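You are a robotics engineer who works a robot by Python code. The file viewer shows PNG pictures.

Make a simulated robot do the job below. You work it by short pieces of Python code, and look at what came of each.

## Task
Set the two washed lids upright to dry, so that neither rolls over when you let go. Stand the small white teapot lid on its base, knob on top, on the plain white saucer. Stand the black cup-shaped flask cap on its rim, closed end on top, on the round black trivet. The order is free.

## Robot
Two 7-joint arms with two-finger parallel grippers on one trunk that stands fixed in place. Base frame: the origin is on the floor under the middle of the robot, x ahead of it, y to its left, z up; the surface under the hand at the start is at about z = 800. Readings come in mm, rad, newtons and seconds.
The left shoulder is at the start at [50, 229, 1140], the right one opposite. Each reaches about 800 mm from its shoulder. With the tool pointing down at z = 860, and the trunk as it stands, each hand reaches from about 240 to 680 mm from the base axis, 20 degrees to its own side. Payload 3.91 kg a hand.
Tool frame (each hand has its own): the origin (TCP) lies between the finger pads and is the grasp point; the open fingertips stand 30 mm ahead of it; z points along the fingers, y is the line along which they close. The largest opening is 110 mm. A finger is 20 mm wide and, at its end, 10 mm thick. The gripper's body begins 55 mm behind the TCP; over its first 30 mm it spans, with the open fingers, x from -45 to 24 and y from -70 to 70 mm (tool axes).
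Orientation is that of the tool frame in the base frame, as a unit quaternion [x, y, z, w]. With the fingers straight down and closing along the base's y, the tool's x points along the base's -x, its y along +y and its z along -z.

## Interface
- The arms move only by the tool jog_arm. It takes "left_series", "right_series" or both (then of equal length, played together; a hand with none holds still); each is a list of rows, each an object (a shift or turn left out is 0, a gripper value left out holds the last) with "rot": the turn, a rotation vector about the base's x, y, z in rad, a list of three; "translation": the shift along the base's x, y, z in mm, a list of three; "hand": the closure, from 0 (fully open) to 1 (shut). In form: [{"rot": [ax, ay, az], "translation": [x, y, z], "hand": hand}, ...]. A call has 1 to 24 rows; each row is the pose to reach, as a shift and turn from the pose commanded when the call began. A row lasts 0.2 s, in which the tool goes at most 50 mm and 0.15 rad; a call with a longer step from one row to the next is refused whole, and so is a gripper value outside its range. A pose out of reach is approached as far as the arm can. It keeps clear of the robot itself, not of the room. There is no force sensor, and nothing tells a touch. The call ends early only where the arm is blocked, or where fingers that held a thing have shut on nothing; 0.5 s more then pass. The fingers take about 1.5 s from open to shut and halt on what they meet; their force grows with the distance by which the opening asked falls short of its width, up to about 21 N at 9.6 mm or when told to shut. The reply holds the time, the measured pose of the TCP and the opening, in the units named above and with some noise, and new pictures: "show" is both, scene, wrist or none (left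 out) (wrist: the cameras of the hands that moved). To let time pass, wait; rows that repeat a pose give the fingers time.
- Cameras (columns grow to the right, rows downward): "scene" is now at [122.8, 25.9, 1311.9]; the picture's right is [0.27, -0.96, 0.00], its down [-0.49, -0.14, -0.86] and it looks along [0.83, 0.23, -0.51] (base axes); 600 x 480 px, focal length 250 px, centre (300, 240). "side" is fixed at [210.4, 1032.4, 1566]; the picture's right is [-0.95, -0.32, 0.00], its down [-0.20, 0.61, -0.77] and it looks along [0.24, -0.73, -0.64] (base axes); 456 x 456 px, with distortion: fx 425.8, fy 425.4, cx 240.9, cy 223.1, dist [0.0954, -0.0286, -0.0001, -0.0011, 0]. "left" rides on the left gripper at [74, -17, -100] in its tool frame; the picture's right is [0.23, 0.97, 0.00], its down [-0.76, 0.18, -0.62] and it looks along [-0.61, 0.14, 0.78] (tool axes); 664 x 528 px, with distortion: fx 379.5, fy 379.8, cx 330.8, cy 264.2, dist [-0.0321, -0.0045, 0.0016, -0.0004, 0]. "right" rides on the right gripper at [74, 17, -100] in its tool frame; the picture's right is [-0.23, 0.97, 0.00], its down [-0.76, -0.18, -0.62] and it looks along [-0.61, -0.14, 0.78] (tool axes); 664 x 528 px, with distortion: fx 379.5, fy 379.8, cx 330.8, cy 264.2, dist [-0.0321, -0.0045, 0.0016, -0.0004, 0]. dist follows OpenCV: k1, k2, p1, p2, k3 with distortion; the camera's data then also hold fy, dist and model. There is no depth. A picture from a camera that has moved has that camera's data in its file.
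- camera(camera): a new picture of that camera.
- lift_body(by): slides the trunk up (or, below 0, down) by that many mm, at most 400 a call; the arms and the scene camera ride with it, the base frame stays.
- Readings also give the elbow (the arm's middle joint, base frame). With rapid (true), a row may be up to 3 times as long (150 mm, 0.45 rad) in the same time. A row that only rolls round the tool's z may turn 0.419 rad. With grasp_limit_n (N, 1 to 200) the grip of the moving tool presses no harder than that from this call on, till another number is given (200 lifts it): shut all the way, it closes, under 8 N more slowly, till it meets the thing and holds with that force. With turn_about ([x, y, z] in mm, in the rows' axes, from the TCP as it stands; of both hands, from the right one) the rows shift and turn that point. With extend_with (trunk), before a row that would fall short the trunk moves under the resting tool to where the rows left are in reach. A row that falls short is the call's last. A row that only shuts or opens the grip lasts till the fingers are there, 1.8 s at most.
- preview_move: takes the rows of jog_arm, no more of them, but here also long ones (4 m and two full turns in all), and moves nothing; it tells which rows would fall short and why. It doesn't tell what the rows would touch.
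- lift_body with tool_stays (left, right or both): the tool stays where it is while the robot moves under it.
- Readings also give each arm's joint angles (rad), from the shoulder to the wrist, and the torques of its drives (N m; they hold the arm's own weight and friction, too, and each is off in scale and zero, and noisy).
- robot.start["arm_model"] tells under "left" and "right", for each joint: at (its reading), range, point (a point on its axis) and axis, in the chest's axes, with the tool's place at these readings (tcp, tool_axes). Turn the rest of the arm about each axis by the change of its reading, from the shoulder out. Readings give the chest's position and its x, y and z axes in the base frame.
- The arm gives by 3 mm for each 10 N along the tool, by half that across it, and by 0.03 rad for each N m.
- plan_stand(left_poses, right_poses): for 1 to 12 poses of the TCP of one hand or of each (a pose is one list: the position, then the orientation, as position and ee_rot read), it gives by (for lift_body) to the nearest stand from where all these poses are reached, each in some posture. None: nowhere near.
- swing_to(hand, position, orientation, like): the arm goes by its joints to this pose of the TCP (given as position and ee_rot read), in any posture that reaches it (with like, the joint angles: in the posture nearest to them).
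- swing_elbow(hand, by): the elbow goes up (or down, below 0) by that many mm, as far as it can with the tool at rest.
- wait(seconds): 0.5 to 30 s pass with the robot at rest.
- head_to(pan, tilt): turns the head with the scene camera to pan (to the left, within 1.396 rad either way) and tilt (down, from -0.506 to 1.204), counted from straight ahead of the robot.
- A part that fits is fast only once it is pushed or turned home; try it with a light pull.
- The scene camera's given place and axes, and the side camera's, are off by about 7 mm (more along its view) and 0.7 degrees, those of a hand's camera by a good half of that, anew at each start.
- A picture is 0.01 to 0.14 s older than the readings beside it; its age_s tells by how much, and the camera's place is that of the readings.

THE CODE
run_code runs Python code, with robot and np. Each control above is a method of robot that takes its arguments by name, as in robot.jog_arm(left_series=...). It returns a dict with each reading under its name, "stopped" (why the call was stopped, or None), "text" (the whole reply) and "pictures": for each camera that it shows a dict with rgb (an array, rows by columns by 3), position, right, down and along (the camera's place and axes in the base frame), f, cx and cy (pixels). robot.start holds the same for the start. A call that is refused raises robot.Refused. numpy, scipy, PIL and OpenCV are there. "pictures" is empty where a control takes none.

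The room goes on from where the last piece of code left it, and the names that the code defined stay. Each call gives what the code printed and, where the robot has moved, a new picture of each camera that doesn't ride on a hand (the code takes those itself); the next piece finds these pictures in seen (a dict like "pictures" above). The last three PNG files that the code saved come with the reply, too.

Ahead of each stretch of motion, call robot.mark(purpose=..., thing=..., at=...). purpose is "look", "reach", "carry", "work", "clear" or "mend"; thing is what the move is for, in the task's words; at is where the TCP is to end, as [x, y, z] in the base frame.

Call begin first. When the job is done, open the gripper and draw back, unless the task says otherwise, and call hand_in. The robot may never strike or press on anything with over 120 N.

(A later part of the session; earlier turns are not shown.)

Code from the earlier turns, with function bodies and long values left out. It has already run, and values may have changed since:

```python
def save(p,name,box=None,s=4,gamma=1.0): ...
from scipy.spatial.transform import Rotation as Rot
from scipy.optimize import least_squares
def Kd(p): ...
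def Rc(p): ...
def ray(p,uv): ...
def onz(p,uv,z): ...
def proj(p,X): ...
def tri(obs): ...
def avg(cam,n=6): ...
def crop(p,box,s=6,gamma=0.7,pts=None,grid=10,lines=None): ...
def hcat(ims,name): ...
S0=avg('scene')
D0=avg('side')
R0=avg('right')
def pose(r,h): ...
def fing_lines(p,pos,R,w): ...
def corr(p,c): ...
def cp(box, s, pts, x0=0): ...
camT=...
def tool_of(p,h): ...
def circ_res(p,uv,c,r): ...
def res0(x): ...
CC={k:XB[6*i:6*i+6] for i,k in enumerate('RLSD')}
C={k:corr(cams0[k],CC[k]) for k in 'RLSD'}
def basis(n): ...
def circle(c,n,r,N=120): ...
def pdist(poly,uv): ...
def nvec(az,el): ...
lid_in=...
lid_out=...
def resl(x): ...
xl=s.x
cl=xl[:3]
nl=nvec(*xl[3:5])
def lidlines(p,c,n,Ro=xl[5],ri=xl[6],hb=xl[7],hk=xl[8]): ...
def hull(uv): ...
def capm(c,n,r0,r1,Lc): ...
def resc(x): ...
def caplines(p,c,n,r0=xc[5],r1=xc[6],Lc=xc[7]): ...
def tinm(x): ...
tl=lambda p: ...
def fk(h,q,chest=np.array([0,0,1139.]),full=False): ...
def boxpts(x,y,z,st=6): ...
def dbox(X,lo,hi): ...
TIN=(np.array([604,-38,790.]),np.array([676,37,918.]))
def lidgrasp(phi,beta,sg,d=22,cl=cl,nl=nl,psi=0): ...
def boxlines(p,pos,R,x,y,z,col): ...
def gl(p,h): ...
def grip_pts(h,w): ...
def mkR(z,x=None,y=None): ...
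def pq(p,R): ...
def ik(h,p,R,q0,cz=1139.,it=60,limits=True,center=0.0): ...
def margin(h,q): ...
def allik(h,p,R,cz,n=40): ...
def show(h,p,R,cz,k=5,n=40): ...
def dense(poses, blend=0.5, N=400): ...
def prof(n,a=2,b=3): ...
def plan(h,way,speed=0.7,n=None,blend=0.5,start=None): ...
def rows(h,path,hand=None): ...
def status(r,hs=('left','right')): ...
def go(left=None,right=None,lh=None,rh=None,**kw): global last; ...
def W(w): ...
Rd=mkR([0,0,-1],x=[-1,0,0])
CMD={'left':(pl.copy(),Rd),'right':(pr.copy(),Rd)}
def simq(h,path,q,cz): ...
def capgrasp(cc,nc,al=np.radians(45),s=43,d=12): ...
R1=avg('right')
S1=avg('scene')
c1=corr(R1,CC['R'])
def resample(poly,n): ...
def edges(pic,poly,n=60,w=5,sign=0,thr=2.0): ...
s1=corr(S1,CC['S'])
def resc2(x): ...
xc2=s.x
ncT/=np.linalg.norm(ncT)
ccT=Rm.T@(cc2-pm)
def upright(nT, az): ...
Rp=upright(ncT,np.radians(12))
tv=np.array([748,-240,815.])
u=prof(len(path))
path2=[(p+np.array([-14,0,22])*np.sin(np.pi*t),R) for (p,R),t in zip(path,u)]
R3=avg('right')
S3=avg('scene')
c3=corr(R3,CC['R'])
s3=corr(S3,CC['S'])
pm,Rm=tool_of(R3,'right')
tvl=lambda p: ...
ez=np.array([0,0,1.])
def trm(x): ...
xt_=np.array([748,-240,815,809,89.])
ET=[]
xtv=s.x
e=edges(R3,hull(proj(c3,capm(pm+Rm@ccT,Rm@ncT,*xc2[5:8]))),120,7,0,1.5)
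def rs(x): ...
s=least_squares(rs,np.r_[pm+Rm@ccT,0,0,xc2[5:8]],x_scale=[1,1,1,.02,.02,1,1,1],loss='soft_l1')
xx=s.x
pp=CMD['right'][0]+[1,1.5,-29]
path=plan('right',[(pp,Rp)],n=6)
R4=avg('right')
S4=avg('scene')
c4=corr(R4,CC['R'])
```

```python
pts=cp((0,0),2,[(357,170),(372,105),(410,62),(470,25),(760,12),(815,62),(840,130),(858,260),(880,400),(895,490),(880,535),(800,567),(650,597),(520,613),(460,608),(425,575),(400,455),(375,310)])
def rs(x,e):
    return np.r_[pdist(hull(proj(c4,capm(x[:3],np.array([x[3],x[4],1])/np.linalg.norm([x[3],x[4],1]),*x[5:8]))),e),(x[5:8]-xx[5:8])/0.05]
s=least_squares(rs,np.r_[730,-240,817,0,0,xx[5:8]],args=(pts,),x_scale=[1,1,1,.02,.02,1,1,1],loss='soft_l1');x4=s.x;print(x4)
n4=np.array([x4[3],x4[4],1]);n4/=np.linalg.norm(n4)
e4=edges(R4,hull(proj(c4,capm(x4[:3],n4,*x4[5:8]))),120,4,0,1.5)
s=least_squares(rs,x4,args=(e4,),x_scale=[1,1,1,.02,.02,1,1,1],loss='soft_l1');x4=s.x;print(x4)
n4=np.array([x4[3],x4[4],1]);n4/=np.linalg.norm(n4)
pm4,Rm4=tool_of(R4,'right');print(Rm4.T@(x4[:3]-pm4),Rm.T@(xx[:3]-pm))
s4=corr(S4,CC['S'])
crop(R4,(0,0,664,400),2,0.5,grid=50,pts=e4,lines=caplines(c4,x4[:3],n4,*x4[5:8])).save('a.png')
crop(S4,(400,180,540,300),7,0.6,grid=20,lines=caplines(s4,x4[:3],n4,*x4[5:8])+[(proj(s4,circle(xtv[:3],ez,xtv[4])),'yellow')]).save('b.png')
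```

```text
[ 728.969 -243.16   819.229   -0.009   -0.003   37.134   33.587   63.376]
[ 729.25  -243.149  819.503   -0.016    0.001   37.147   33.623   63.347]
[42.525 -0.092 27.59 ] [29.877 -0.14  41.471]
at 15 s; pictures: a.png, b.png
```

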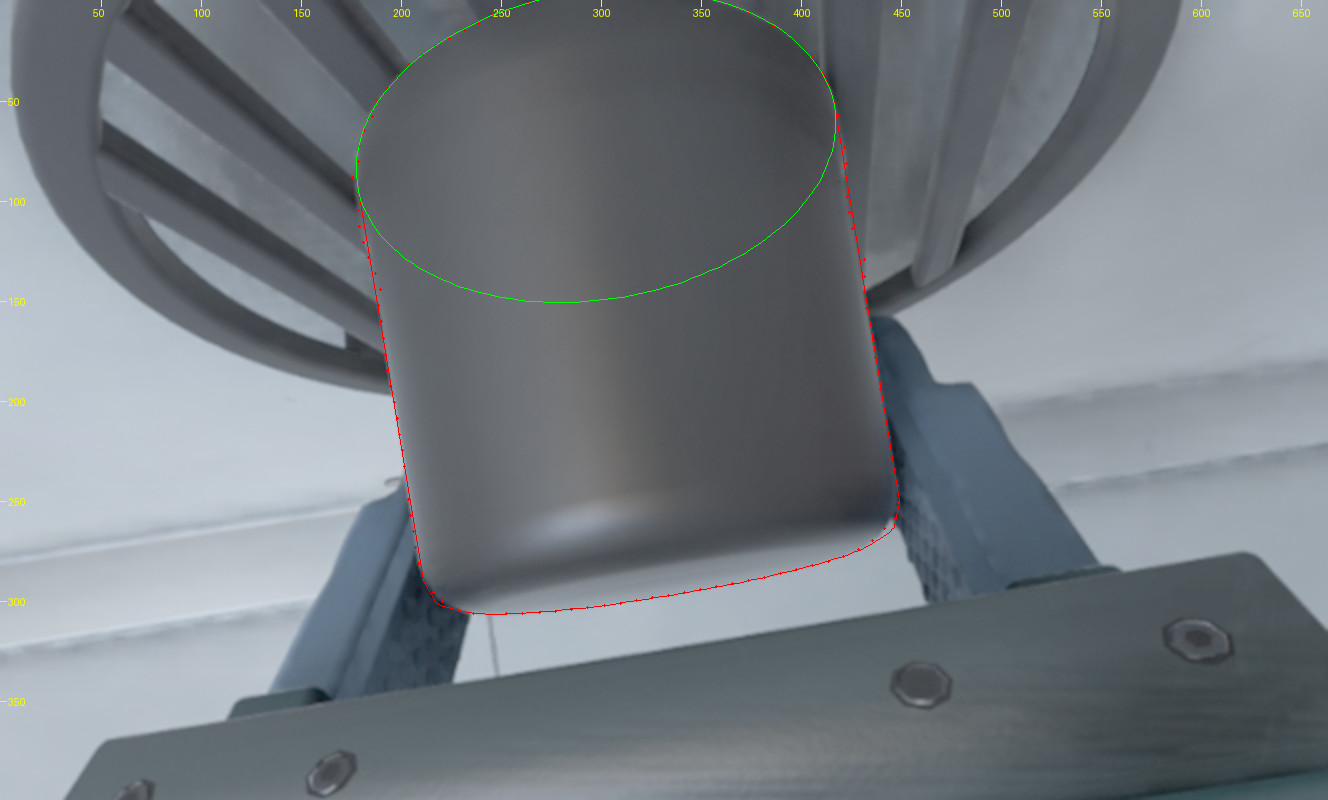

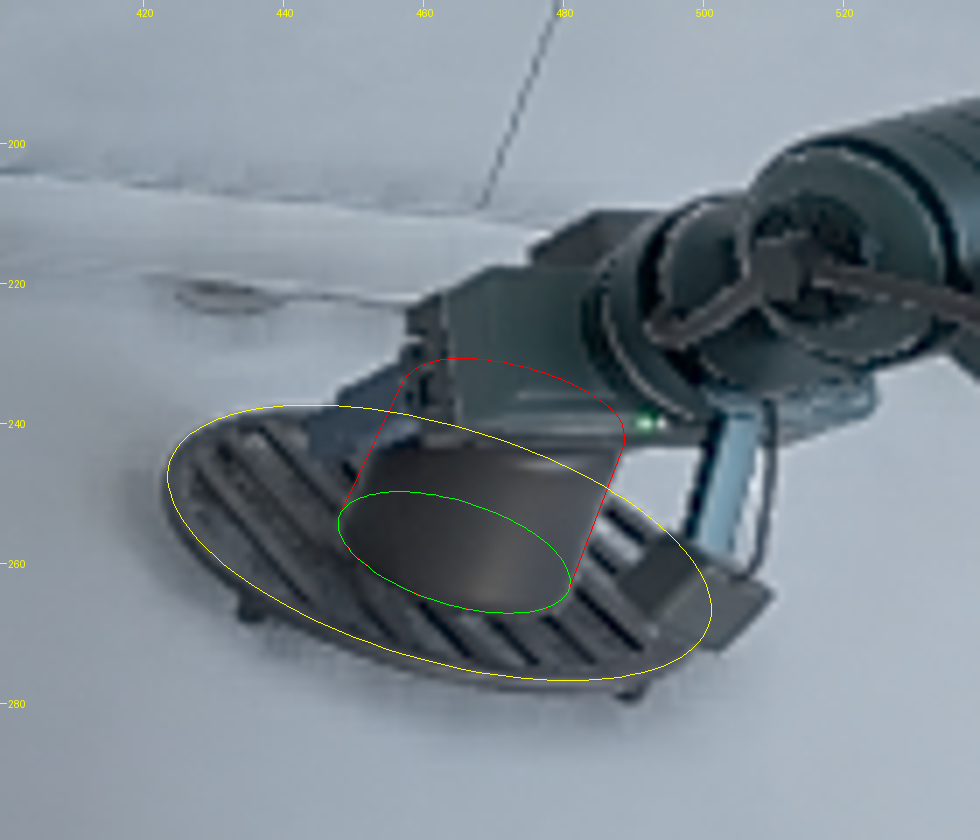

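```python
pb=pp+[-50,-10,70]
robot.mark(purpose='clear',thing='black flask cap',at=[float(v) for v in pb])
path=plan('right',[(pb,Rp)],speed=0.55)
r=go(right=[CMD['right']]+path,rh=W(104))
R5=avg('right');S5=avg('scene');D5=avg('side')
c5=corr(R5,CC['R']);s5=corr(S5,CC['S'])
hcat([crop(R5,(100,0,560,300),1.6,0.6,grid=50,lines=caplines(c5,x4[:3],n4,*x4[5:8])),crop(S5,(400,160,560,300),5,0.6,grid=20,lines=caplines(s5,x4[:3],n4,*x4[5:8])+[(proj(s5,circle(xtv[:3],ez,xtv[4])),'yellow')]+boxlines(s5,*tool_of(R5,'right'),(-45,-24),(-20,20),(-90,-56),'cyan'))],'a.png')
hcat([crop(S5,(295,230,340,275),14,lines=lidlines(s5,cl,nl)),crop(S5,(295,230,340,275),14)],'b.png')
```

```text
t 17.4 stopped None chest [0.0, 0.8, 1029.6]
right [ 689.7 -252.6  935.5] err [-3.095 -1.97  -2.147] [ 0.    -0.001 -0.   ] w 104.2 
  q [1.702, 0.716, -1.651, 1.265, -1.777, 0.894, -2.702] tau [15.44, -1.09, 7.29, -0.74, -0.23, -0.54, -0.07] elbow [295.7, -416.5, 1058.6]
at 17 s; pictures: scene, side, a.png, b.png
```

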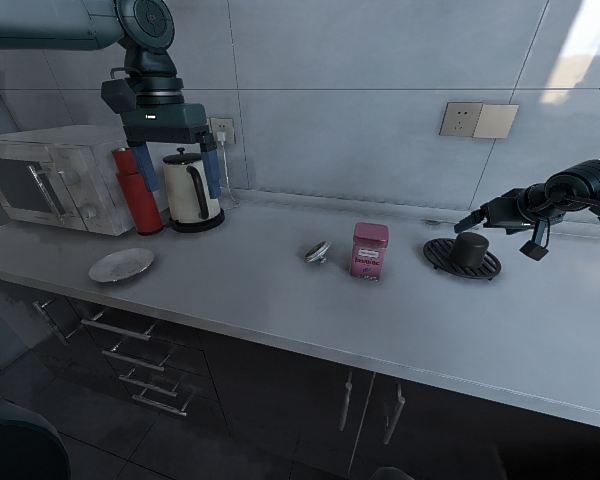

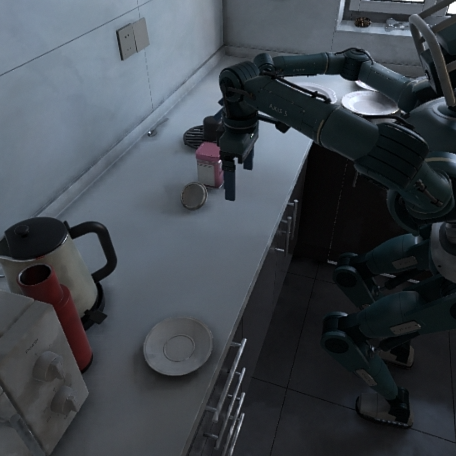

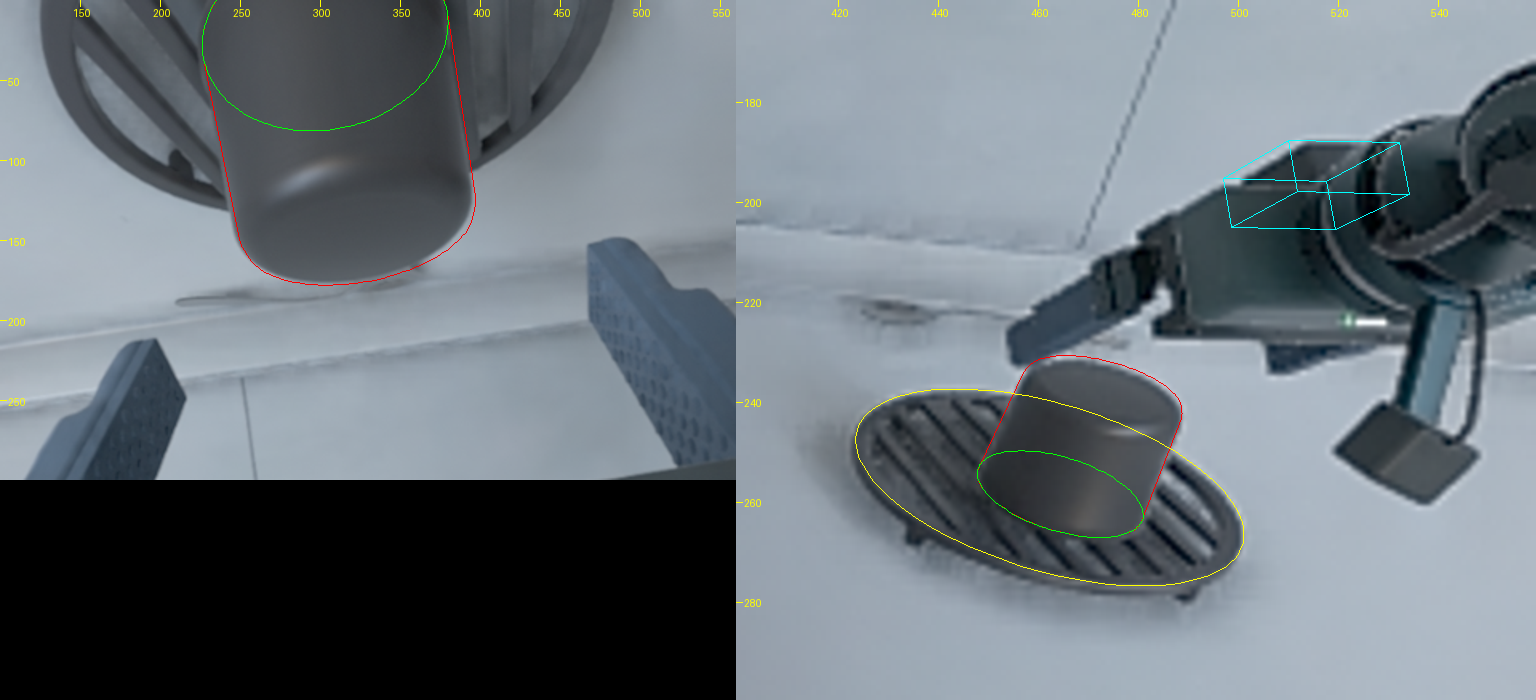

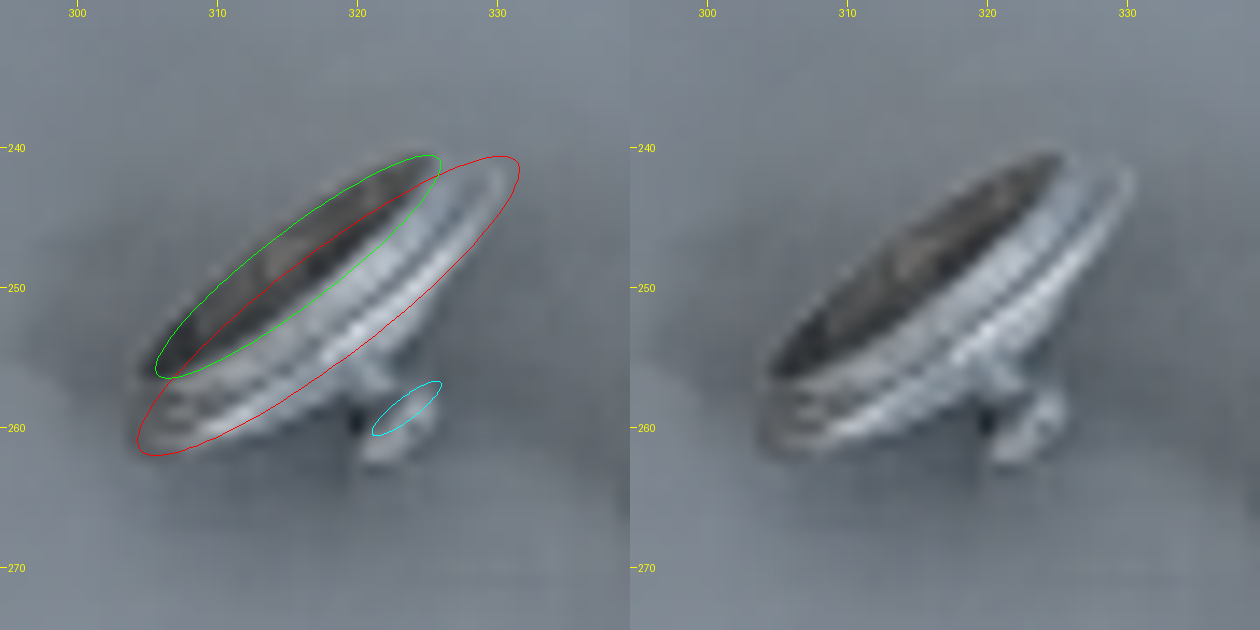

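```python
def grip_pts(h,w):
    f=np.concatenate([boxpts((-10,10),(s*w/2,s*(w/2+10)),(5,30),4) for s in(-1,1)]+[boxpts((-10,10),(s*w/2,s*(w/2+15)),(-55,5),5) for s in(-1,1)])
    b=np.r_[boxpts((-25,25),(-58,58),(-105,-55)),boxpts((-45,-24),(-20,20),(-92,-55),4),boxpts((-15,15),(-w/2-15,w/2+15),(-70,-45)),boxpts((-35,35),(-35,35),(-230,-105),12)]
    t,Cc=camT[h]
    c=boxpts((-14,14),(-14,14),(-26,2),5)@Cc+t
    return f,b,c
f,b,c=grip_pts('right',100)
for phi in (12,15,18,21):
  for beta in (20,23,26,29):
    p,R=lidgrasp(np.radians(phi),np.radians(beta),1,d=21)
    print(phi,beta,'reach %.0f'%np.linalg.norm(p-190*R[:,2]-[50,-228,1029.7]),'table %.1f'%((f@R.T+p)[:,2].min()-800),'tin body %.0f'%(dbox(b@R.T+p,*TIN)),R.T@nl)
print(tool_of(R5,'right')[0]-CMD['right'][0],tool_of(R4,'right')[0]-pp)
print(last['left_position'],last['left_ee_rot'],last['left_joint angles'])
```

```text
12 20 reach 620 table 9.3 tin body 8 [-0.879  0.     0.476]
12 23 reach 613 table 9.0 tin body 2 [-0.903  0.     0.429]
12 26 reach 606 table 8.8 tin body -2 [-0.924  0.     0.382]
12 29 reach 600 table 8.5 tin body -6 [-0.943  0.     0.333]
15 20 reach 615 table 7.4 tin body 10 [-0.876 -0.     0.482]
15 23 reach 607 table 7.1 tin body 5 [-0.9   -0.     0.435]
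15 26 reach 600 table 6.8 tin body 0 [-0.922 -0.     0.387]
15 29 reach 594 table 6.5 tin body -4 [-0.941 -0.     0.338]
18 20 reach 610 table 5.4 tin body 12 [-0.873  0.     0.488]
18 23 reach 602 table 5.1 tin body 7 [-0.897  0.     0.442]
18 26 reach 595 table 4.8 tin body 3 [-0.919  0.     0.394]
18 29 reach 588 table 4.6 tin body -2 [-0.938  0.     0.346]
21 20 reach 606 table 3.5 tin body 15 [-0.868 -0.     0.496]
21 23 reach 598 table 3.2 tin body 10 [-0.893 -0.     0.45 ]
21 26 reach 590 table 2.9 tin body 5 [-0.915 -0.     0.403]
21 29 reach 583 table 2.7 tin body 1 [-0.935 -0.     0.354]
[-3.916 -0.027 -1.358] [-2.082 -0.028  1.171]
[443.5, 318.9, 1074.8] [0.0, 1.0, 0.0, 0.001] [-0.466, 2.379, 0.691, 1.531, 2.271, -1.642, 0.449]
at 17 s; pictures: none, as the robot has not moved
```

```python
f,b,c=grip_pts('right',98)
res=[]
for phi in range(16,30,2):
  for beta in range(18,28):
   for psi in (0,2,4):
    p,R=lidgrasp(np.radians(phi),np.radians(beta),1,d=21,psi=np.radians(psi))
    re=np.linalg.norm(p-190*R[:,2]-[50,-228,1029.7]);tb=(f@R.T+p)[:,2].min()-800;X=b@R.T+p;tn=dbox(X,*TIN)
    k=np.linalg.norm(np.maximum(np.maximum(TIN[0]-X,X-TIN[1]),0),axis=1).argmin()
    if re<603 and tb>3.5 and tn>8: print(phi,beta,psi,'reach %.0f table %.1f tin %.1f'%(re,tb,tn),b[k])
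# handover candidates
pL,RL=lidgrasp(np.radians(22),np.radians(22),1,d=21,psi=np.radians(2));nT=RL.T@nl;print(nT)
q0=np.array(last['right_joint angles'])
def simfinal(h,way,start,q,cz=1029.7):
    mm=9;ee=0;q_=q.copy()
    for p,R in plan(h,way,n=25,start=start):
        q,e=ik(h,p,R,q,cz,center=0.03);mm=min(mm,margin(h,q).min());ee=max(ee,e)
    return q,mm,ee
qg,mm,ee=simfinal('right',[(pL+[-40,-10,110],RL),(pL,RL)],CMD['right'],q0);print(qg,mm,ee)
```

```text
20 22 0 reach 602 table 4.2 tin 10.4 [-45.  20. -92.]
20 23 0 reach 599 table 4.1 tin 8.7 [-45.  20. -92.]
20 23 2 reach 602 table 5.5 tin 8.6 [-45.  20. -92.]
22 22 2 reach 602 table 4.4 tin 12.2 [-45.  20. -92.]
22 23 2 reach 599 table 4.3 tin 10.5 [-45.  20. -92.]
22 23 4 reach 602 table 5.8 tin 10.3 [-45.  20. -92.]
22 24 2 reach 597 table 4.2 tin 9.1 [-45.  20. -92.]
22 24 4 reach 599 table 5.7 tin 8.9 [-45.  20. -92.]
24 22 4 reach 603 table 4.7 tin 14.0 [-45.  20. -92.]
24 23 4 reach 600 table 4.6 tin 12.5 [-45.  20. -92.]
24 24 4 reach 597 table 4.5 tin 11.1 [-45.  20. -92.]
24 25 4 reach 594 table 4.4 tin 9.8 [-45.  20. -92.]
24 26 4 reach 591 table 4.3 tin 8.5 [-45.  20. -92.]
[-0.88   0.035  0.473]
[ 1.554 -0.293 -1.578  0.478 -1.673  1.122 -0.325] 0.10874732949342303 3.146300079371213e-10
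at 17 s; pictures: none, as the robot has not moved
```

```python
pL,RL=lidgrasp(np.radians(22),np.radians(23),1,d=21,psi=np.radians(2));nT=RL.T@nl
def hand_pose(H,tau,az,nT=nT,cT=np.array([0,0,21.])):
    R=upright(nT,az);Rt=Rot.from_rotvec(np.array([-np.sin(az),np.cos(az),0])*tau).as_matrix();R=Rt@R
    return np.array(H,float)-R@cT,R
pre=pL-60*RL[:,2]+25*RL[:,0]
for tau in (0,15,30,45):
  for az in (50,70,90):
    ph,Rh=hand_pose([500,150,980],np.radians(tau),np.radians(az))
    rv=Rot.from_matrix(Rh@RL.T).as_rotvec()
    q,mm,ee=simfinal('right',[(pre,RL),(ph,Rh)],(pL,RL),qg)
    print(tau,az,'rot %.2f'%np.linalg.norm(rv),rv/np.linalg.norm(rv),np.round(q,2),'m %.2f e %.3f'%(mm,ee))
CMD['right']=(CMD['right'][0]+[-2,0,0],CMD['right'][1])
path=plan('right',[(pre,RL)],speed=0.85);u=prof(len(path))
from scipy.interpolate import BPoly
def bez(ctrl,t): return BPoly(np.array(ctrl,float)[:,None,:],[0,1])(t)
Pp=bez([CMD['right'][0],[600,-200,1030],[560,150,1060],pre],u)
path=[(p,R) for p,(_,R) in zip(Pp,path)]
f,b,c=grip_pts('right',104);G=np.r_[f,b,c];q=q0
CAP=(np.array([692,-280,800.]),np.array([767,-205,883.]))
for p,R in path:
    X=G@R.T+p;q,e=ik('right',p,R,q,1029.7)
    print(np.round(p),'tin %.0f cap %.0f'%(dbox(X,*TIN),dbox(X,*CAP)),'reach %.0f'%np.linalg.norm(p-190*R[:,2]-[50,-228,1029.7]),np.round(q,2))
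print(robot.preview_move(right_series=rows('right',path+[(pL,RL)]))['text'])
```

```text
0 50 rot 2.83 [-0.551 -0.767  0.33 ] [ 2.19 -0.4  -2.57  1.78 -2.86  1.76  0.25] m 0.00 e 0.716
0 70 rot 2.95 [-0.407 -0.844  0.349] [ 2.14 -0.4  -2.57  1.72 -2.86  1.87  0.64] m 0.00 e 1.092
0 90 rot 3.08 [-0.253 -0.899  0.359] [ 1.98 -0.4  -2.57  1.54 -2.86  2.01  0.95] m 0.00 e 1.463
15 50 rot 2.82 [-0.535 -0.715  0.45 ] [ 2.39 -0.4  -2.57  1.92 -2.86  1.47  0.27] m 0.00 e 0.652
15 70 rot 2.98 [-0.399 -0.789  0.467] [ 2.34 -0.4  -2.57  1.89 -2.86  1.66  0.72] m 0.00 e 1.136
15 90 rot 3.14 [ 0.255  0.844 -0.473] [ 2.97 -0.4  -1.22  0.03 -0.19  2.01  0.99] m 0.00 e 3.458
30 50 rot 2.81 [-0.509 -0.651  0.563] [ 2.52 -0.4  -2.57  1.99 -2.86  1.1   0.2 ] m 0.00 e 0.583
30 70 rot 3.01 [-0.384 -0.721  0.577] [ 1.34  0.41 -1.42  1.76 -2.38  0.18 -2.5 ] m 0.00 e 0.208
30 90 rot 3.07 [ 0.253  0.775 -0.579] [ 1.88 -0.4  -1.42  0.03 -0.23  2.01  0.94] m 0.00 e 1.594
45 50 rot 2.80 [-0.475 -0.575  0.666] [ 1.86  0.28 -1.83  1.88 -2.73  0.64 -1.54] m 0.11 e 0.000
45 70 rot 3.04 [-0.363 -0.64   0.677] [ 1.9   0.34 -1.92  1.73 -2.42  0.08 -1.95] m 0.15 e 0.000
45 90 rot 3.01 [ 0.247  0.694 -0.676] [ 1.71 -0.4  -1.48  0.03 -0.47  2.01  0.81] m 0.00 e 1.370
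[ 686. -248.  943.] tin 145 cap 34 reach 513 [ 1.72  0.72 -1.65  1.29 -1.78  0.92 -2.64]
[ 677. -240.  952.] tin 137 cap 37 reach 505 [ 1.74  0.72 -1.65  1.33 -1.8   0.97 -2.52]
[ 663. -225.  965.] tin 124 cap 48 reach 496 [ 1.77  0.71 -1.64  1.38 -1.81  1.04 -2.33]
[ 651. -205.  977.] tin 111 cap 63 reach 489 [ 1.8   0.69 -1.63  1.42 -1.81  1.1  -2.16]
[ 640. -183.  988.] tin 98 cap 80 reach 485 [ 1.83  0.65 -1.62  1.44 -1.81  1.17 -1.98]
[ 629. -157.  997.] tin 90 cap 94 reach 483 [ 1.85  0.59 -1.61  1.45 -1.8   1.23 -1.81]
[ 620. -130. 1004.] tin 86 cap 108 reach 485 [ 1.86  0.53 -1.6   1.44 -1.79  1.28 -1.64]
[ 613. -101. 1009.] tin 85 cap 129 reach 489 [ 1.87  0.46 -1.59  1.42 -1.77  1.33 -1.48]
[ 606.  -72. 1013.] tin 76 cap 155 reach 496 [ 1.88  0.39 -1.57  1.38 -1.75  1.36 -1.33]
[ 601.  -42. 1015.] tin 58 cap 183 reach 505 [ 1.88  0.31 -1.56  1.33 -1.73  1.39 -1.19]
[ 597.  -13. 1014.] tin 55 cap 212 reach 516 [ 1.87  0.22 -1.55  1.26 -1.72  1.4  -1.05]
[ 594.   15. 1012.] tin 55 cap 241 reach 528 [ 1.87  0.14 -1.54  1.19 -1.71  1.41 -0.93]
[ 593.   42. 1007.] tin 54 cap 269 reach 540 [ 1.85  0.07 -1.53  1.11 -1.7   1.41 -0.81]
[ 594.   65. 1000.] tin 53 cap 294 reach 551 [ 1.84 -0.01 -1.52  1.03 -1.69  1.4  -0.71]
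[596.  86. 990.] tin 62 cap 303 reach 562 [ 1.82 -0.08 -1.52  0.94 -1.69  1.39 -0.61]
[600. 103. 977.] tin 77 cap 307 reach 572 [ 1.79 -0.14 -1.51  0.85 -1.69  1.36 -0.52]
[605. 116. 962.] tin 73 cap 307 reach 580 [ 1.76 -0.18 -1.51  0.77 -1.69  1.33 -0.43]
[612. 123. 944.] tin 66 cap 303 reach 587 [ 1.72 -0.22 -1.51  0.7  -1.69  1.29 -0.36]
[619. 126. 929.] tin 58 cap 296 reach 591 [ 1.69 -0.24 -1.5   0.65 -1.69  1.26 -0.3 ]
[624. 125. 918.] tin 46 cap 288 reach 593 [ 1.66 -0.24 -1.5   0.62 -1.69  1.23 -0.26]
[626. 124. 912.] tin 40 cap 283 reach 594 [ 1.65 -0.24 -1.5   0.61 -1.69  1.22 -0.25]
every row is in reach
at 17 s; pictures: scene, side
```

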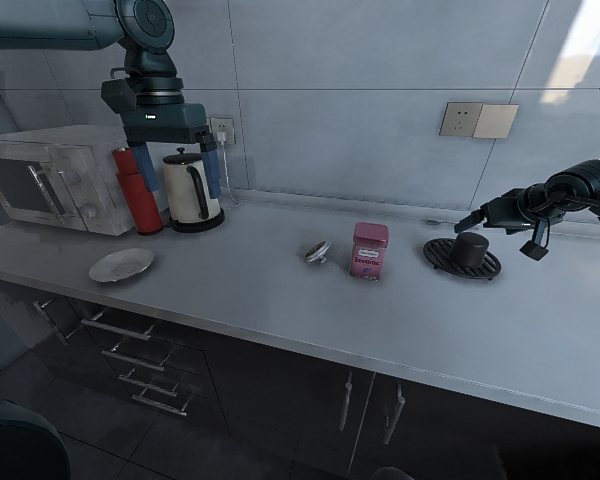

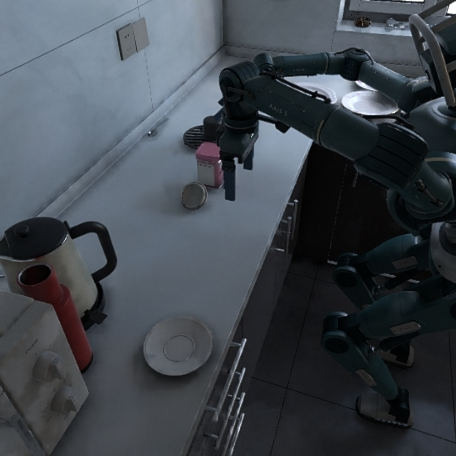

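```python
def swing_twist(R0_,R1_,sign):
    z0,z1=R0_[:,2],R1_[:,2];ax=np.cross(z0,z1);sw=ax/np.linalg.norm(ax)*np.arccos(z0@z1)
    M=(Rot.from_rotvec(sw).as_matrix()@R0_).T@R1_;tw=np.arctan2(M[1,0],M[0,0])
    if tw*sign<0: tw+=2*np.pi*sign
    return (lambda t,t2=None:Rot.from_rotvec(sw*t).as_matrix()@R0_@Rot.from_rotvec([0,0,tw*(t if t2 is None else t2)]).as_matrix()),np.linalg.norm(sw),tw
def hand_pose2(H,n,az,nT,cT):
    n=np.array(n,float);n/=np.linalg.norm(n)
    # tool z with heading az and z.n = nT[2]
    from scipy.optimize import brentq
    el=brentq(lambda e:nvec(az,e)@n-nT[2],-1.0,0.8);z=nvec(az,el)
    A=mkR(nT,x=[0,0,1]);B=mkR(n,x=z);R=B@A.T
    return np.array(H,float)-R@cT,R
ql0=np.array(last['left_joint angles'])
for n_ in [(0,0.3,1),(0,0.6,1),(-0.3,0.5,1),(-0.5,0.7,1),(-0.8,1,1)]:
  for az in (70,85):
    H=np.array([510,150,950.]);ph,Rh=hand_pose2(H,n_,np.radians(az),nT,np.array([0,0,21.]))
    fn,sw,tw=swing_twist(RL,Rh,1);q=qg.copy();mm=9;j6=9;ee=0
    for t in np.linspace(0,1,30):
        q,e=ik('right',bez([pL,pL+[-30,10,110],ph+[30,0,20],ph],t),fn(t),q,1029.7,center=0.03);mm=min(mm,margin('right',q).min());j6=min(j6,q[5]);ee=max(ee,e)
    n=Rh@nT;Rlh=mkR(-n,x=[-1,0,0]);plh=H+n*48
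    ql,ml,el_=simfinal('left',[(plh,Rlh)],CMD['left'],ql0)
    qs,ms,es=simfinal('left',[([483,588,864],Rd)],(plh,Rlh),ql)
    print(n_,az,'z',Rh[:,2],'sw %.2f tw %.2f'%(sw,tw),np.round(q,2),'m %.2f j6 %.2f e %.2f'%(mm,j6,ee),'\n    left',np.round(ql,2),'%.2f'%ml,np.round(qs,2),'%.2f'%ms)
```

```text
(0, 0.3, 1) 70 z [0.335 0.92  0.202] sw 1.40 tw 3.24 [ 0.69  0.14 -0.81  1.63 -1.52  0.37  2.17] m 0.14 j6 0.37 e 0.00 
    left [-0.95  2.51  1.08  1.45  2.3  -1.37  0.67] 0.05 [-0.99  2.13  0.53  0.94  2.14 -1.35 -0.3 ] 0.07
(0, 0.3, 1) 85 z [0.086 0.979 0.184] sw 1.46 tw 3.16 [ 0.9   0.21 -0.95  1.42 -0.8   0.58  1.77] m 0.14 j6 0.48 e 0.00 
    left [-0.95  2.51  1.08  1.45  2.3  -1.37  0.67] 0.05 [-0.99  2.13  0.53  0.94  2.14 -1.35 -0.3 ] 0.07
(0, 0.6, 1) 70 z [ 0.342  0.939 -0.03 ] sw 1.18 tw 3.11 [ 0.79  0.16 -0.81  1.7  -1.96  0.59  2.61] m 0.14 j6 0.59 e 0.00 
    left [-0.98  2.38  1.07  1.48  2.45 -1.25  0.53] 0.17 [-0.99  2.14  0.53  0.94  2.14 -1.35 -0.3 ] 0.16
(0, 0.6, 1) 85 z [ 0.087  0.994 -0.063] sw 1.23 tw 3.07 [ 1.13  0.3  -1.15  1.48 -0.99  0.52  2.13] m 0.14 j6 0.52 e 0.00 
    left [-0.98  2.38  1.07  1.48  2.45 -1.25  0.53] 0.17 [-0.99  2.14  0.53  0.94  2.14 -1.35 -0.3 ] 0.16
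(-0.3, 0.5, 1) 70 z [0.337 0.926 0.168] sw 1.37 tw 2.89 [ 0.78  0.21 -0.92  1.64 -1.53  0.29  1.94] m 0.14 j6 0.29 e 0.00 
    left [-0.82  2.31  0.98  1.77  2.2  -0.98  0.77] 0.19 [-0.99  2.14  0.52  0.94  2.15 -1.34 -0.3 ] 0.16
(-0.3, 0.5, 1) 85 z [0.087 0.994 0.059] sw 1.35 tw 2.81 [ 0.99  0.26 -1.02  1.46 -0.94  0.55  1.68] m 0.14 j6 0.52 e 0.00 
    left [-0.82  2.31  0.98  1.77  2.2  -0.98  0.77] 0.19 [-0.99  2.14  0.52  0.94  2.15 -1.34 -0.3 ] 0.16
(-0.5, 0.7, 1) 70 z [0.34  0.933 0.121] sw 1.32 tw 2.69 [ 0.84  0.25 -0.97  1.66 -1.66  0.27  1.94] m 0.14 j6 0.27 e 0.00 
    left [-0.77  2.19  0.89  1.91  2.15 -0.75  0.82] 0.20 [-0.99  2.14  0.51  0.94  2.15 -1.34 -0.3 ] 0.16
(-0.5, 0.7, 1) 85 z [ 0.087  0.995 -0.049] sw 1.25 tw 2.62 [ 1.09  0.29 -1.1   1.48 -1.04  0.55  1.69] m 0.14 j6 0.54 e 0.00 
    left [-0.77  2.19  0.89  1.91  2.15 -0.75  0.82] 0.20 [-0.99  2.14  0.51  0.94  2.15 -1.34 -0.3 ] 0.16
(-0.8, 1, 1) 70 z [0.341 0.937 0.08 ] sw 1.28 tw 2.47 [ 0.9   0.28 -1.02  1.67 -1.76  0.27  1.88] m 0.14 j6 0.27 e 0.00 
    left [-0.73  2.08  0.79  2.03  2.08 -0.5   0.89] 0.20 [-0.99  2.14  0.51  0.94  2.16 -1.34 -0.3 ] 0.17
(-0.8, 1, 1) 85 z [ 0.086  0.982 -0.169] sw 1.13 tw 2.43 [ 1.19  0.31 -1.17  1.49 -1.14  0.58  1.71] m 0.14 j6 0.58 e 0.00 
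    left [-0.73  2.08  0.79  2.03  2.08 -0.5   0.89] 0.20 [-0.99  2.14  0.51  0.94  2.16 -1.34 -0.3 ] 0.17
at 17 s; pictures: none, as the robot has not moved
```

```python
robot.mark(purpose='reach',thing='white teapot lid',at=[float(v) for v in pL])
r=go(right=path)
R6=avg('right');S6=avg('scene');D6=avg('side');L6=avg('left')
c6=corr(R6,CC['R']);s6=corr(S6,CC['S']);print(tool_of(R6,'right')[0]-CMD['right'][0])
crop(R6,(120,40,580,380),3,0.6,grid=20,lines=lidlines(c6,cl,nl)+tl(c6)).save('a.png')
```

```text
t 22.1 stopped None chest [0.1, 0.7, 1029.7]
right [628.3 124.1 910.9] err [ 2.048 -0.148 -0.743] [ 0.002 -0.001 -0.003] w 104.2 
  q [1.644, -0.248, -1.484, 0.599, -1.712, 1.225, -0.253] tau [17.57, 0.01, 4.0, 0.18, -0.06, -0.43, -0.06] elbow [345.2, -132.4, 1051.6]
[ 0.172 -1.098  0.768]
at 22 s; pictures: scene, side, a.png
```

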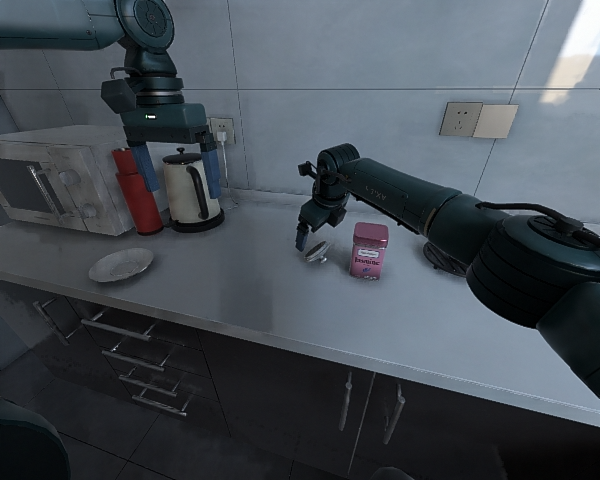

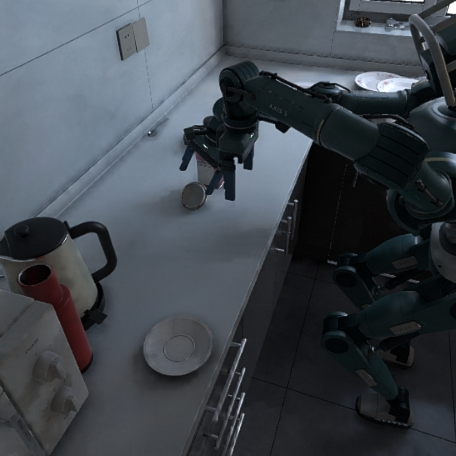

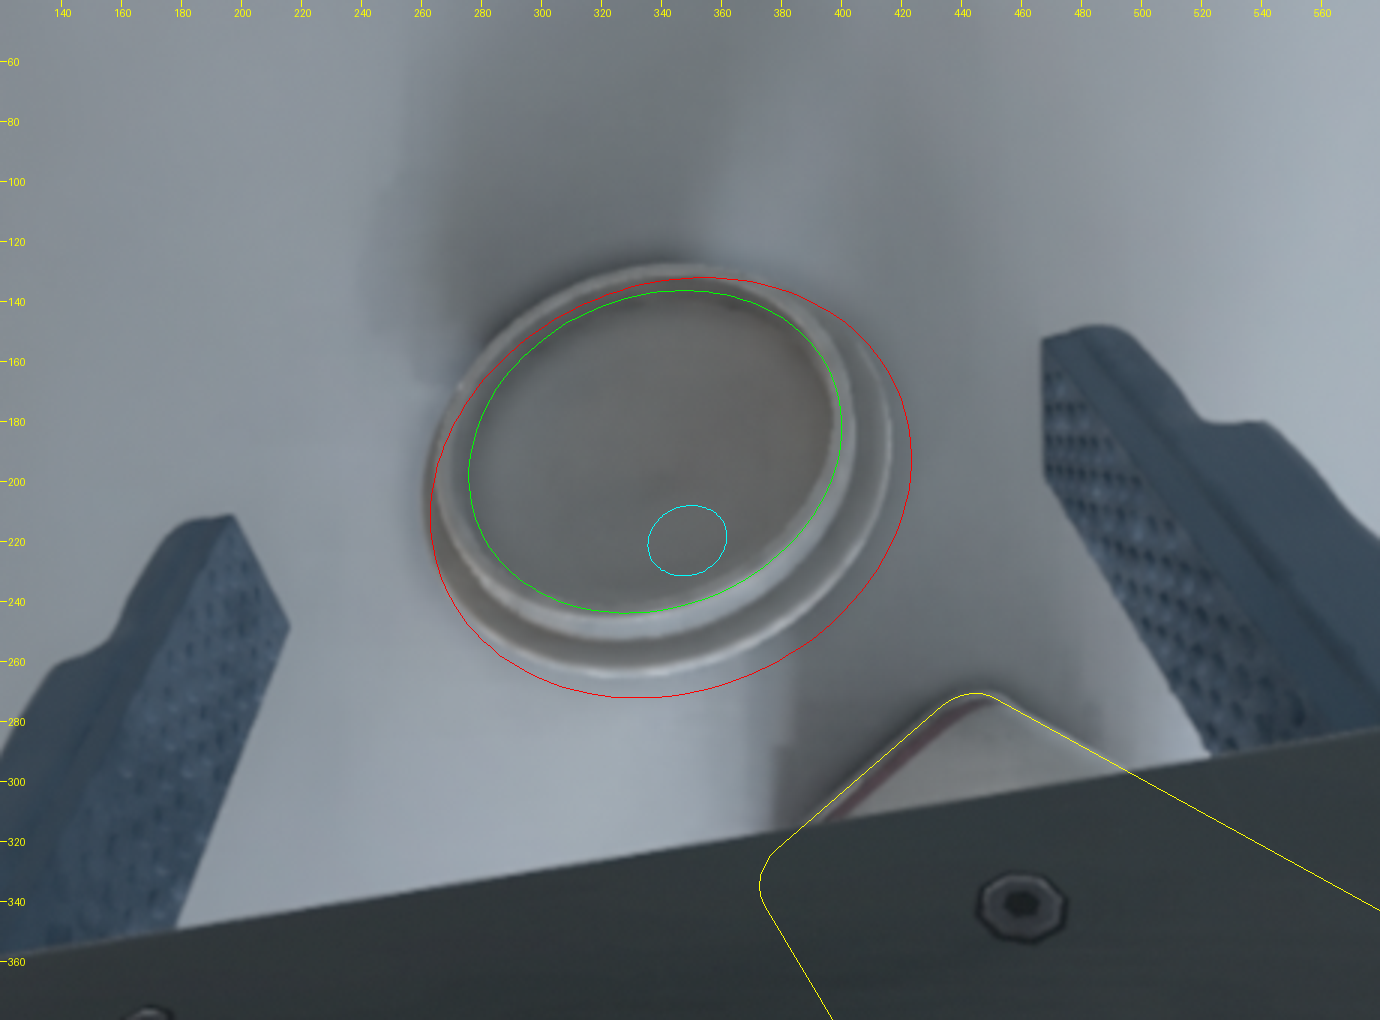

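```python
def stretch(p,box,lo=None,hi=None):
    q=dict(p);sub=p['rgb'][box[1]:box[3],box[0]:box[2]]
    lo=np.percentile(sub,0.5) if lo is None else lo;hi=np.percentile(sub,99.8) if hi is None else hi
    q['rgb']=np.clip((p['rgb']-lo)/(hi-lo),0,1)*255;return q
bx=(245,110,435,280)
crop(stretch(R6,bx),bx,6,1.0).save('a.png')
bx=(500,90,580,180);bx2=(297,232,337,272)
hcat([crop(stretch(R0,bx),bx,10,1.0),crop(stretch(S6,bx2),bx2,18,1.0)],'b.png')
```

```text
at 22 s; pictures: a.png, b.png
```

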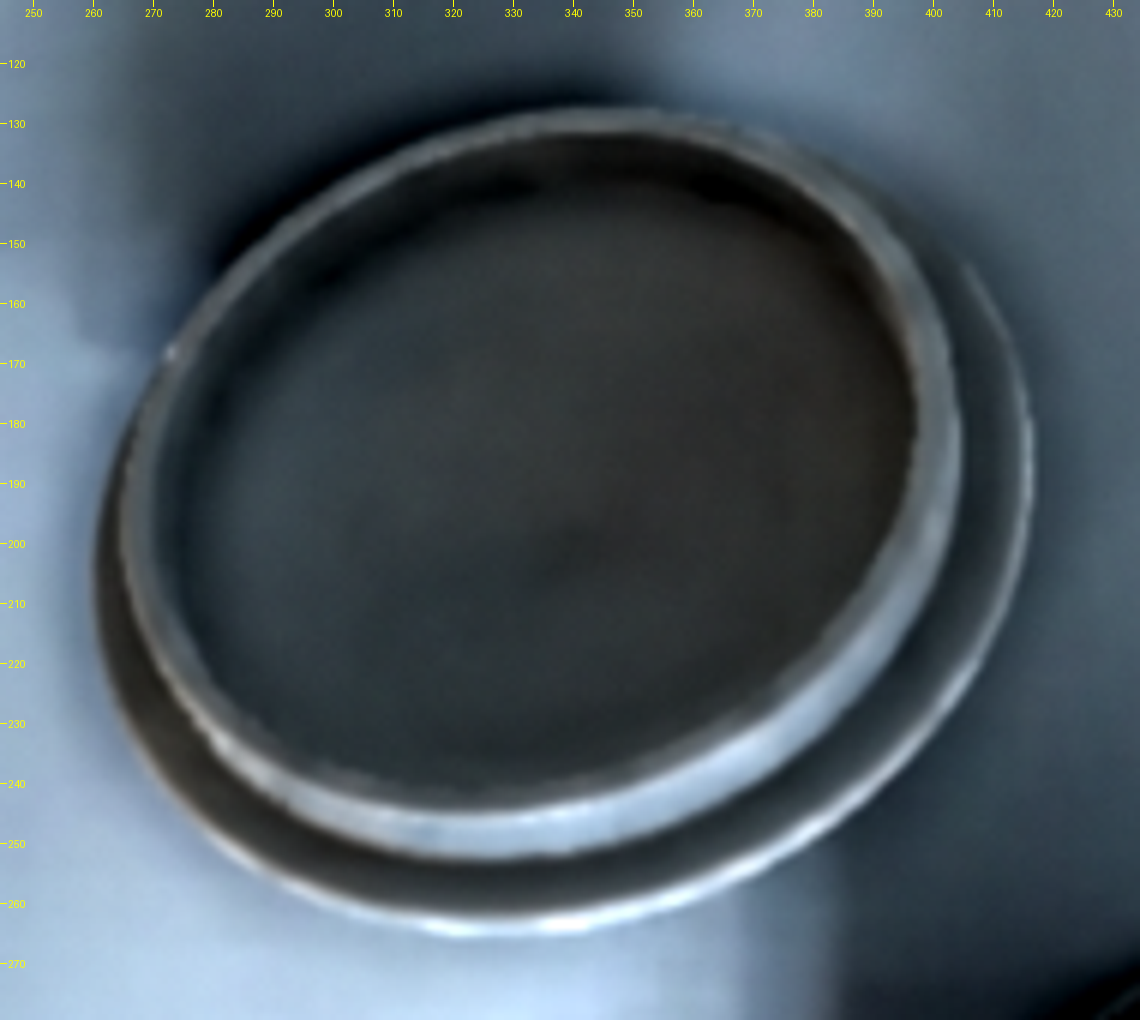

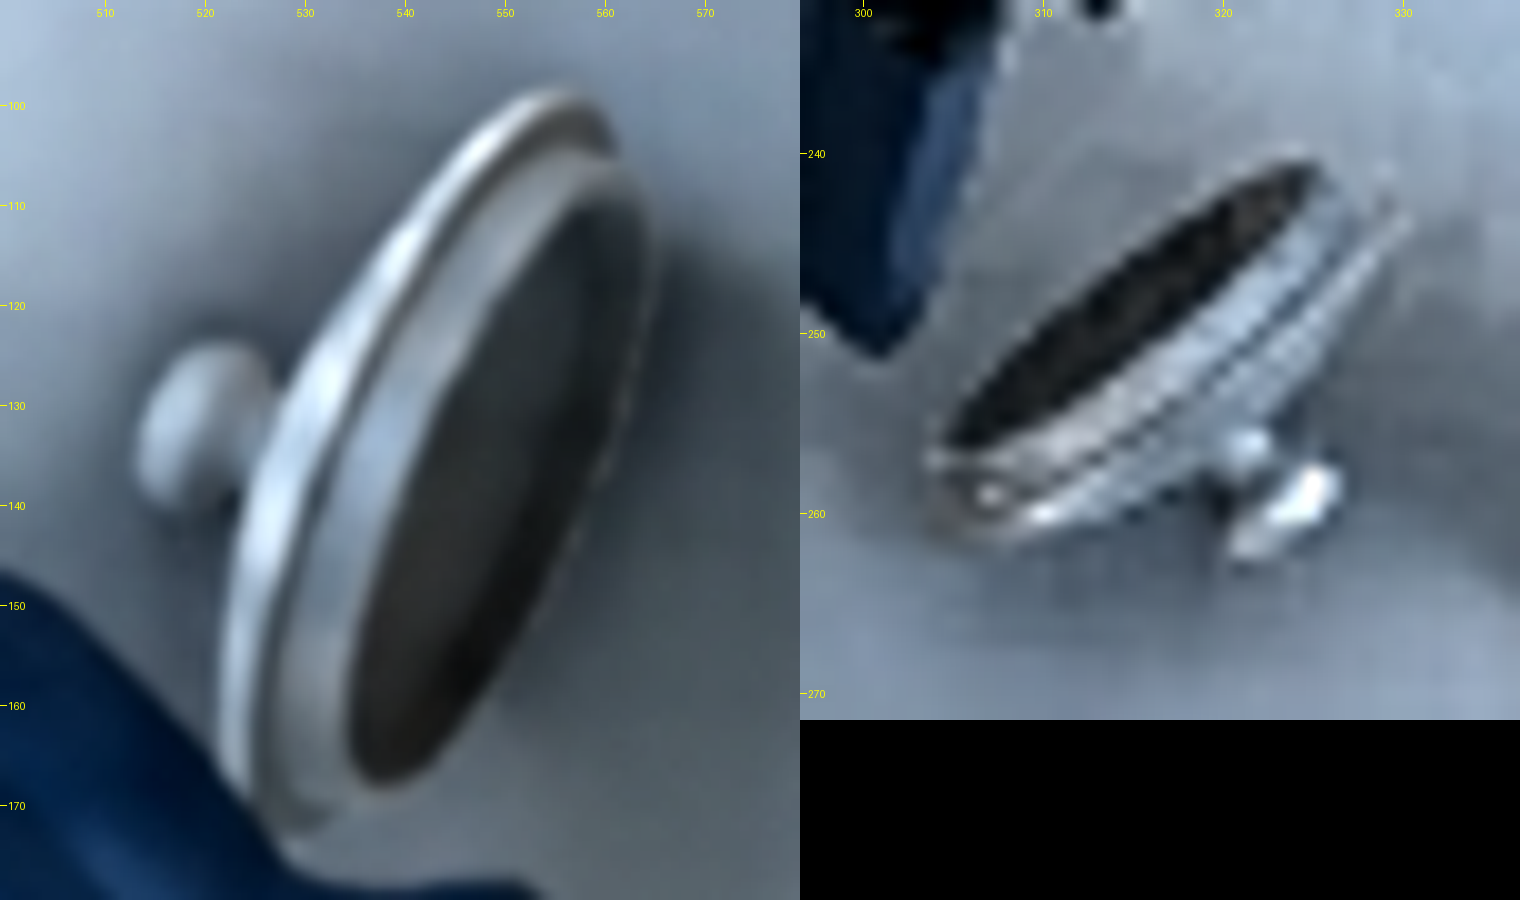

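```python
A=lambda pts:cp((245,110),6,pts);B=lambda pts:cp((500,90),10,pts);Sx=lambda pts:cp((297,232),18,pts,800)
obs=[(c6,'rim',A([(93,570),(103,470),(110,695),(170,810),(290,900),(480,938),(660,912),(830,835),(960,710),(1020,580),(1036,460),(1015,340),(975,265)])),
(c6,'fo',A([(122,510),(150,385),(230,270),(350,178),(480,122),(600,104),(720,120),(290,780),(380,808),(480,813),(620,787),(760,718),(870,600)])),
(c6,'fi',A([(153,490),(200,350),(290,248),(420,170),(590,131),(720,150),(830,215),(895,310),(915,420),(890,530),(810,655),(650,757),(480,793),(330,768),(230,705),(170,600)])),
(c6,'ft',A([(250,785),(370,843),(500,860),(650,835),(800,755),(910,635),(955,520),(962,430)])),
(C['R'],'rim',B([(565,86),(600,105),(510,105),(440,180),(219,700),(222,760),(619,150)])),
(C['R'],'dome',B([(360,268),(300,350),(255,445),(228,560)])),
(C['R'],'fo',B([(349,730),(360,620),(400,470),(470,320),(540,230),(652,240),(638,390),(590,530)])),
(C['R'],'fi',B([(385,790),(440,755),(520,630),(580,505),(625,370),(605,200)])),
(C['R'],'ft',B([(283,690),(305,540),(355,400),(430,270),(510,172),(570,148)])),
(C['R'],'knob',B([(135,455),(150,395),(185,352),(225,339),(265,355),(150,500),(180,512)])),
(s6,'knob',Sx([(1340,485),(1325,465),(1315,525),(1260,562),(1230,545)])),
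(s6,'rim',Sx([(1412,222),(1392,190),(930,515),(980,547)])),
(s6,'dome',Sx([(1320,355),(1260,420),(1130,503)])),
(s6,'fi',Sx([(945,440),(1040,315),(1200,200),(1315,165),(1240,265),(1080,395)])),
(C['D'],'rim',lid_out['D']),(C['D'],'fi',lid_in['D'])]
def revolve(c,n,prof,N=60): return np.concatenate([circle(c+n*h,n,r,N) for r,h in prof])
def lidpart(p,k,c,n,sh):
    Ro,t,rf,ri,hb,hd,hk,rk,tk=sh
    a=np.linspace(-np.pi/2,np.pi/2,9)
    if k=='rim': return hull(proj(p,revolve(c,n,zip(Ro-t+t*np.cos(a),t*np.sin(a)))))
    if k=='dome': return hull(proj(p,revolve(c,n,[((Ro-t)*s_,t+(hd-t)*(1-s_**2)) for s_ in np.linspace(.1,1,8)]+[(Ro,0)])))
    if k=='knob': return hull(proj(p,revolve(c,n,zip(rk*np.cos(a)+.01,hk+tk*np.sin(a)),30)))
    if k=='fo': return proj(p,circle(c-n*hb,n,rf))
    if k=='fi': return proj(p,circle(c-n*hb,n,ri))
    if k=='ft': return proj(p,circle(c-n*t,n,rf))
def rl2(x):
    c=x[:3];n=nvec(x[3],x[4]);r=[]
    for p,k,uv in obs:
        off=x[14:16] if p is C['R'] else x[16:18] if p is s6 else x[18:20] if p is C['D'] else 0
        r.append(pdist(lidpart(p,k,c,n,x[5:14]),uv+off)/0.4)
    return np.concatenate(r+[x[14:20]/0.7])
s=least_squares(rl2,np.r_[xl[:5],42,1.5,36,33.5,9,11,26,10,6,np.zeros(6)],x_scale=[1,1,1,.02,.02]+[1]*15,diff_step=None);xl2=s.x
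print(xl2,np.degrees(xl2[3:5]),np.sqrt(np.mean(s.fun**2)))
cl2=xl2[:3];nl2=nvec(*xl2[3:5]);SH=xl2[5:14]
a=np.linspace(-np.pi/2,np.pi/2,19)
print('n',nl2,'low rim',revolve(cl2,nl2,zip(SH[0]-SH[1]+SH[1]*np.cos(a),SH[1]*np.sin(a)))[:,2].min(),'low knob',revolve(cl2,nl2,zip(SH[7]*np.cos(a),SH[6]+SH[8]*np.sin(a)))[:,2].min())
def ll(p,c,n,ks=('rim','fo','knob')): return [(lidpart(p,k,c,n,SH),col) for k,col in zip(ks,('red','lime','cyan','yellow'))]
bx=(245,110,435,280);bx1=(500,90,580,180)
hcat([crop(stretch(R6,bx),bx,4,1.0,lines=ll(c6,cl2,nl2)),crop(stretch(R0,bx1),bx1,8,1.0,lines=ll(C['R'],cl2,nl2,('rim','fo','knob','dome')))],'a.png')
f,b,c=grip_pts('right',96)
for phi in range(16,26,2):
  for beta in range(21,27):
   for psi in (0,2):
    p,R=lidgrasp(np.radians(phi),np.radians(beta),1,d=21,psi=np.radians(psi),cl=cl2,nl=nl2)
    re=np.linalg.norm(p-190*R[:,2]-[50,-228,1029.7]);tb=(f@R.T+p)[:,2].min()-800;tn=dbox(b@R.T+p,*TIN)
    if re<603 and tb>3 and tn>7: print(phi,beta,psi,'reach %.0f table %.1f tin %.1f'%(re,tb,tn))
```

```text
[646.756 125.983 828.979  -1.755  -0.819  43.481   1.21   36.683  33.944
   8.899  16.021  26.143  10.227   7.332   1.413  -0.395  -0.065   0.063
   0.081   1.174] [-100.551  -46.947] 1.2884615765586123
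n [-0.125 -0.671 -0.731] low rim 798.9133820033276 low knob 801.0838523340957
18 24 0 reach 601 table 4.7 tin 8.7
18 25 0 reach 598 table 4.6 tin 7.2
18 25 2 reach 601 table 6.1 tin 7.1
20 22 0 reach 603 table 3.7 tin 13.6
20 23 0 reach 600 table 3.6 tin 12.0
20 23 2 reach 603 table 5.0 tin 11.9
20 24 0 reach 598 table 3.5 tin 10.5
20 24 2 reach 600 table 4.9 tin 10.4
20 25 0 reach 595 table 3.4 tin 9.0
20 25 2 reach 598 table 4.8 tin 8.9
20 26 0 reach 593 table 3.3 tin 7.6
20 26 2 reach 595 table 4.7 tin 7.5
22 23 2 reach 600 table 3.8 tin 13.9
22 24 2 reach 598 table 3.7 tin 12.4
22 25 2 reach 595 table 3.6 tin 10.9
22 26 2 reach 592 table 3.5 tin 9.5
at 22 s; pictures: a.png
```

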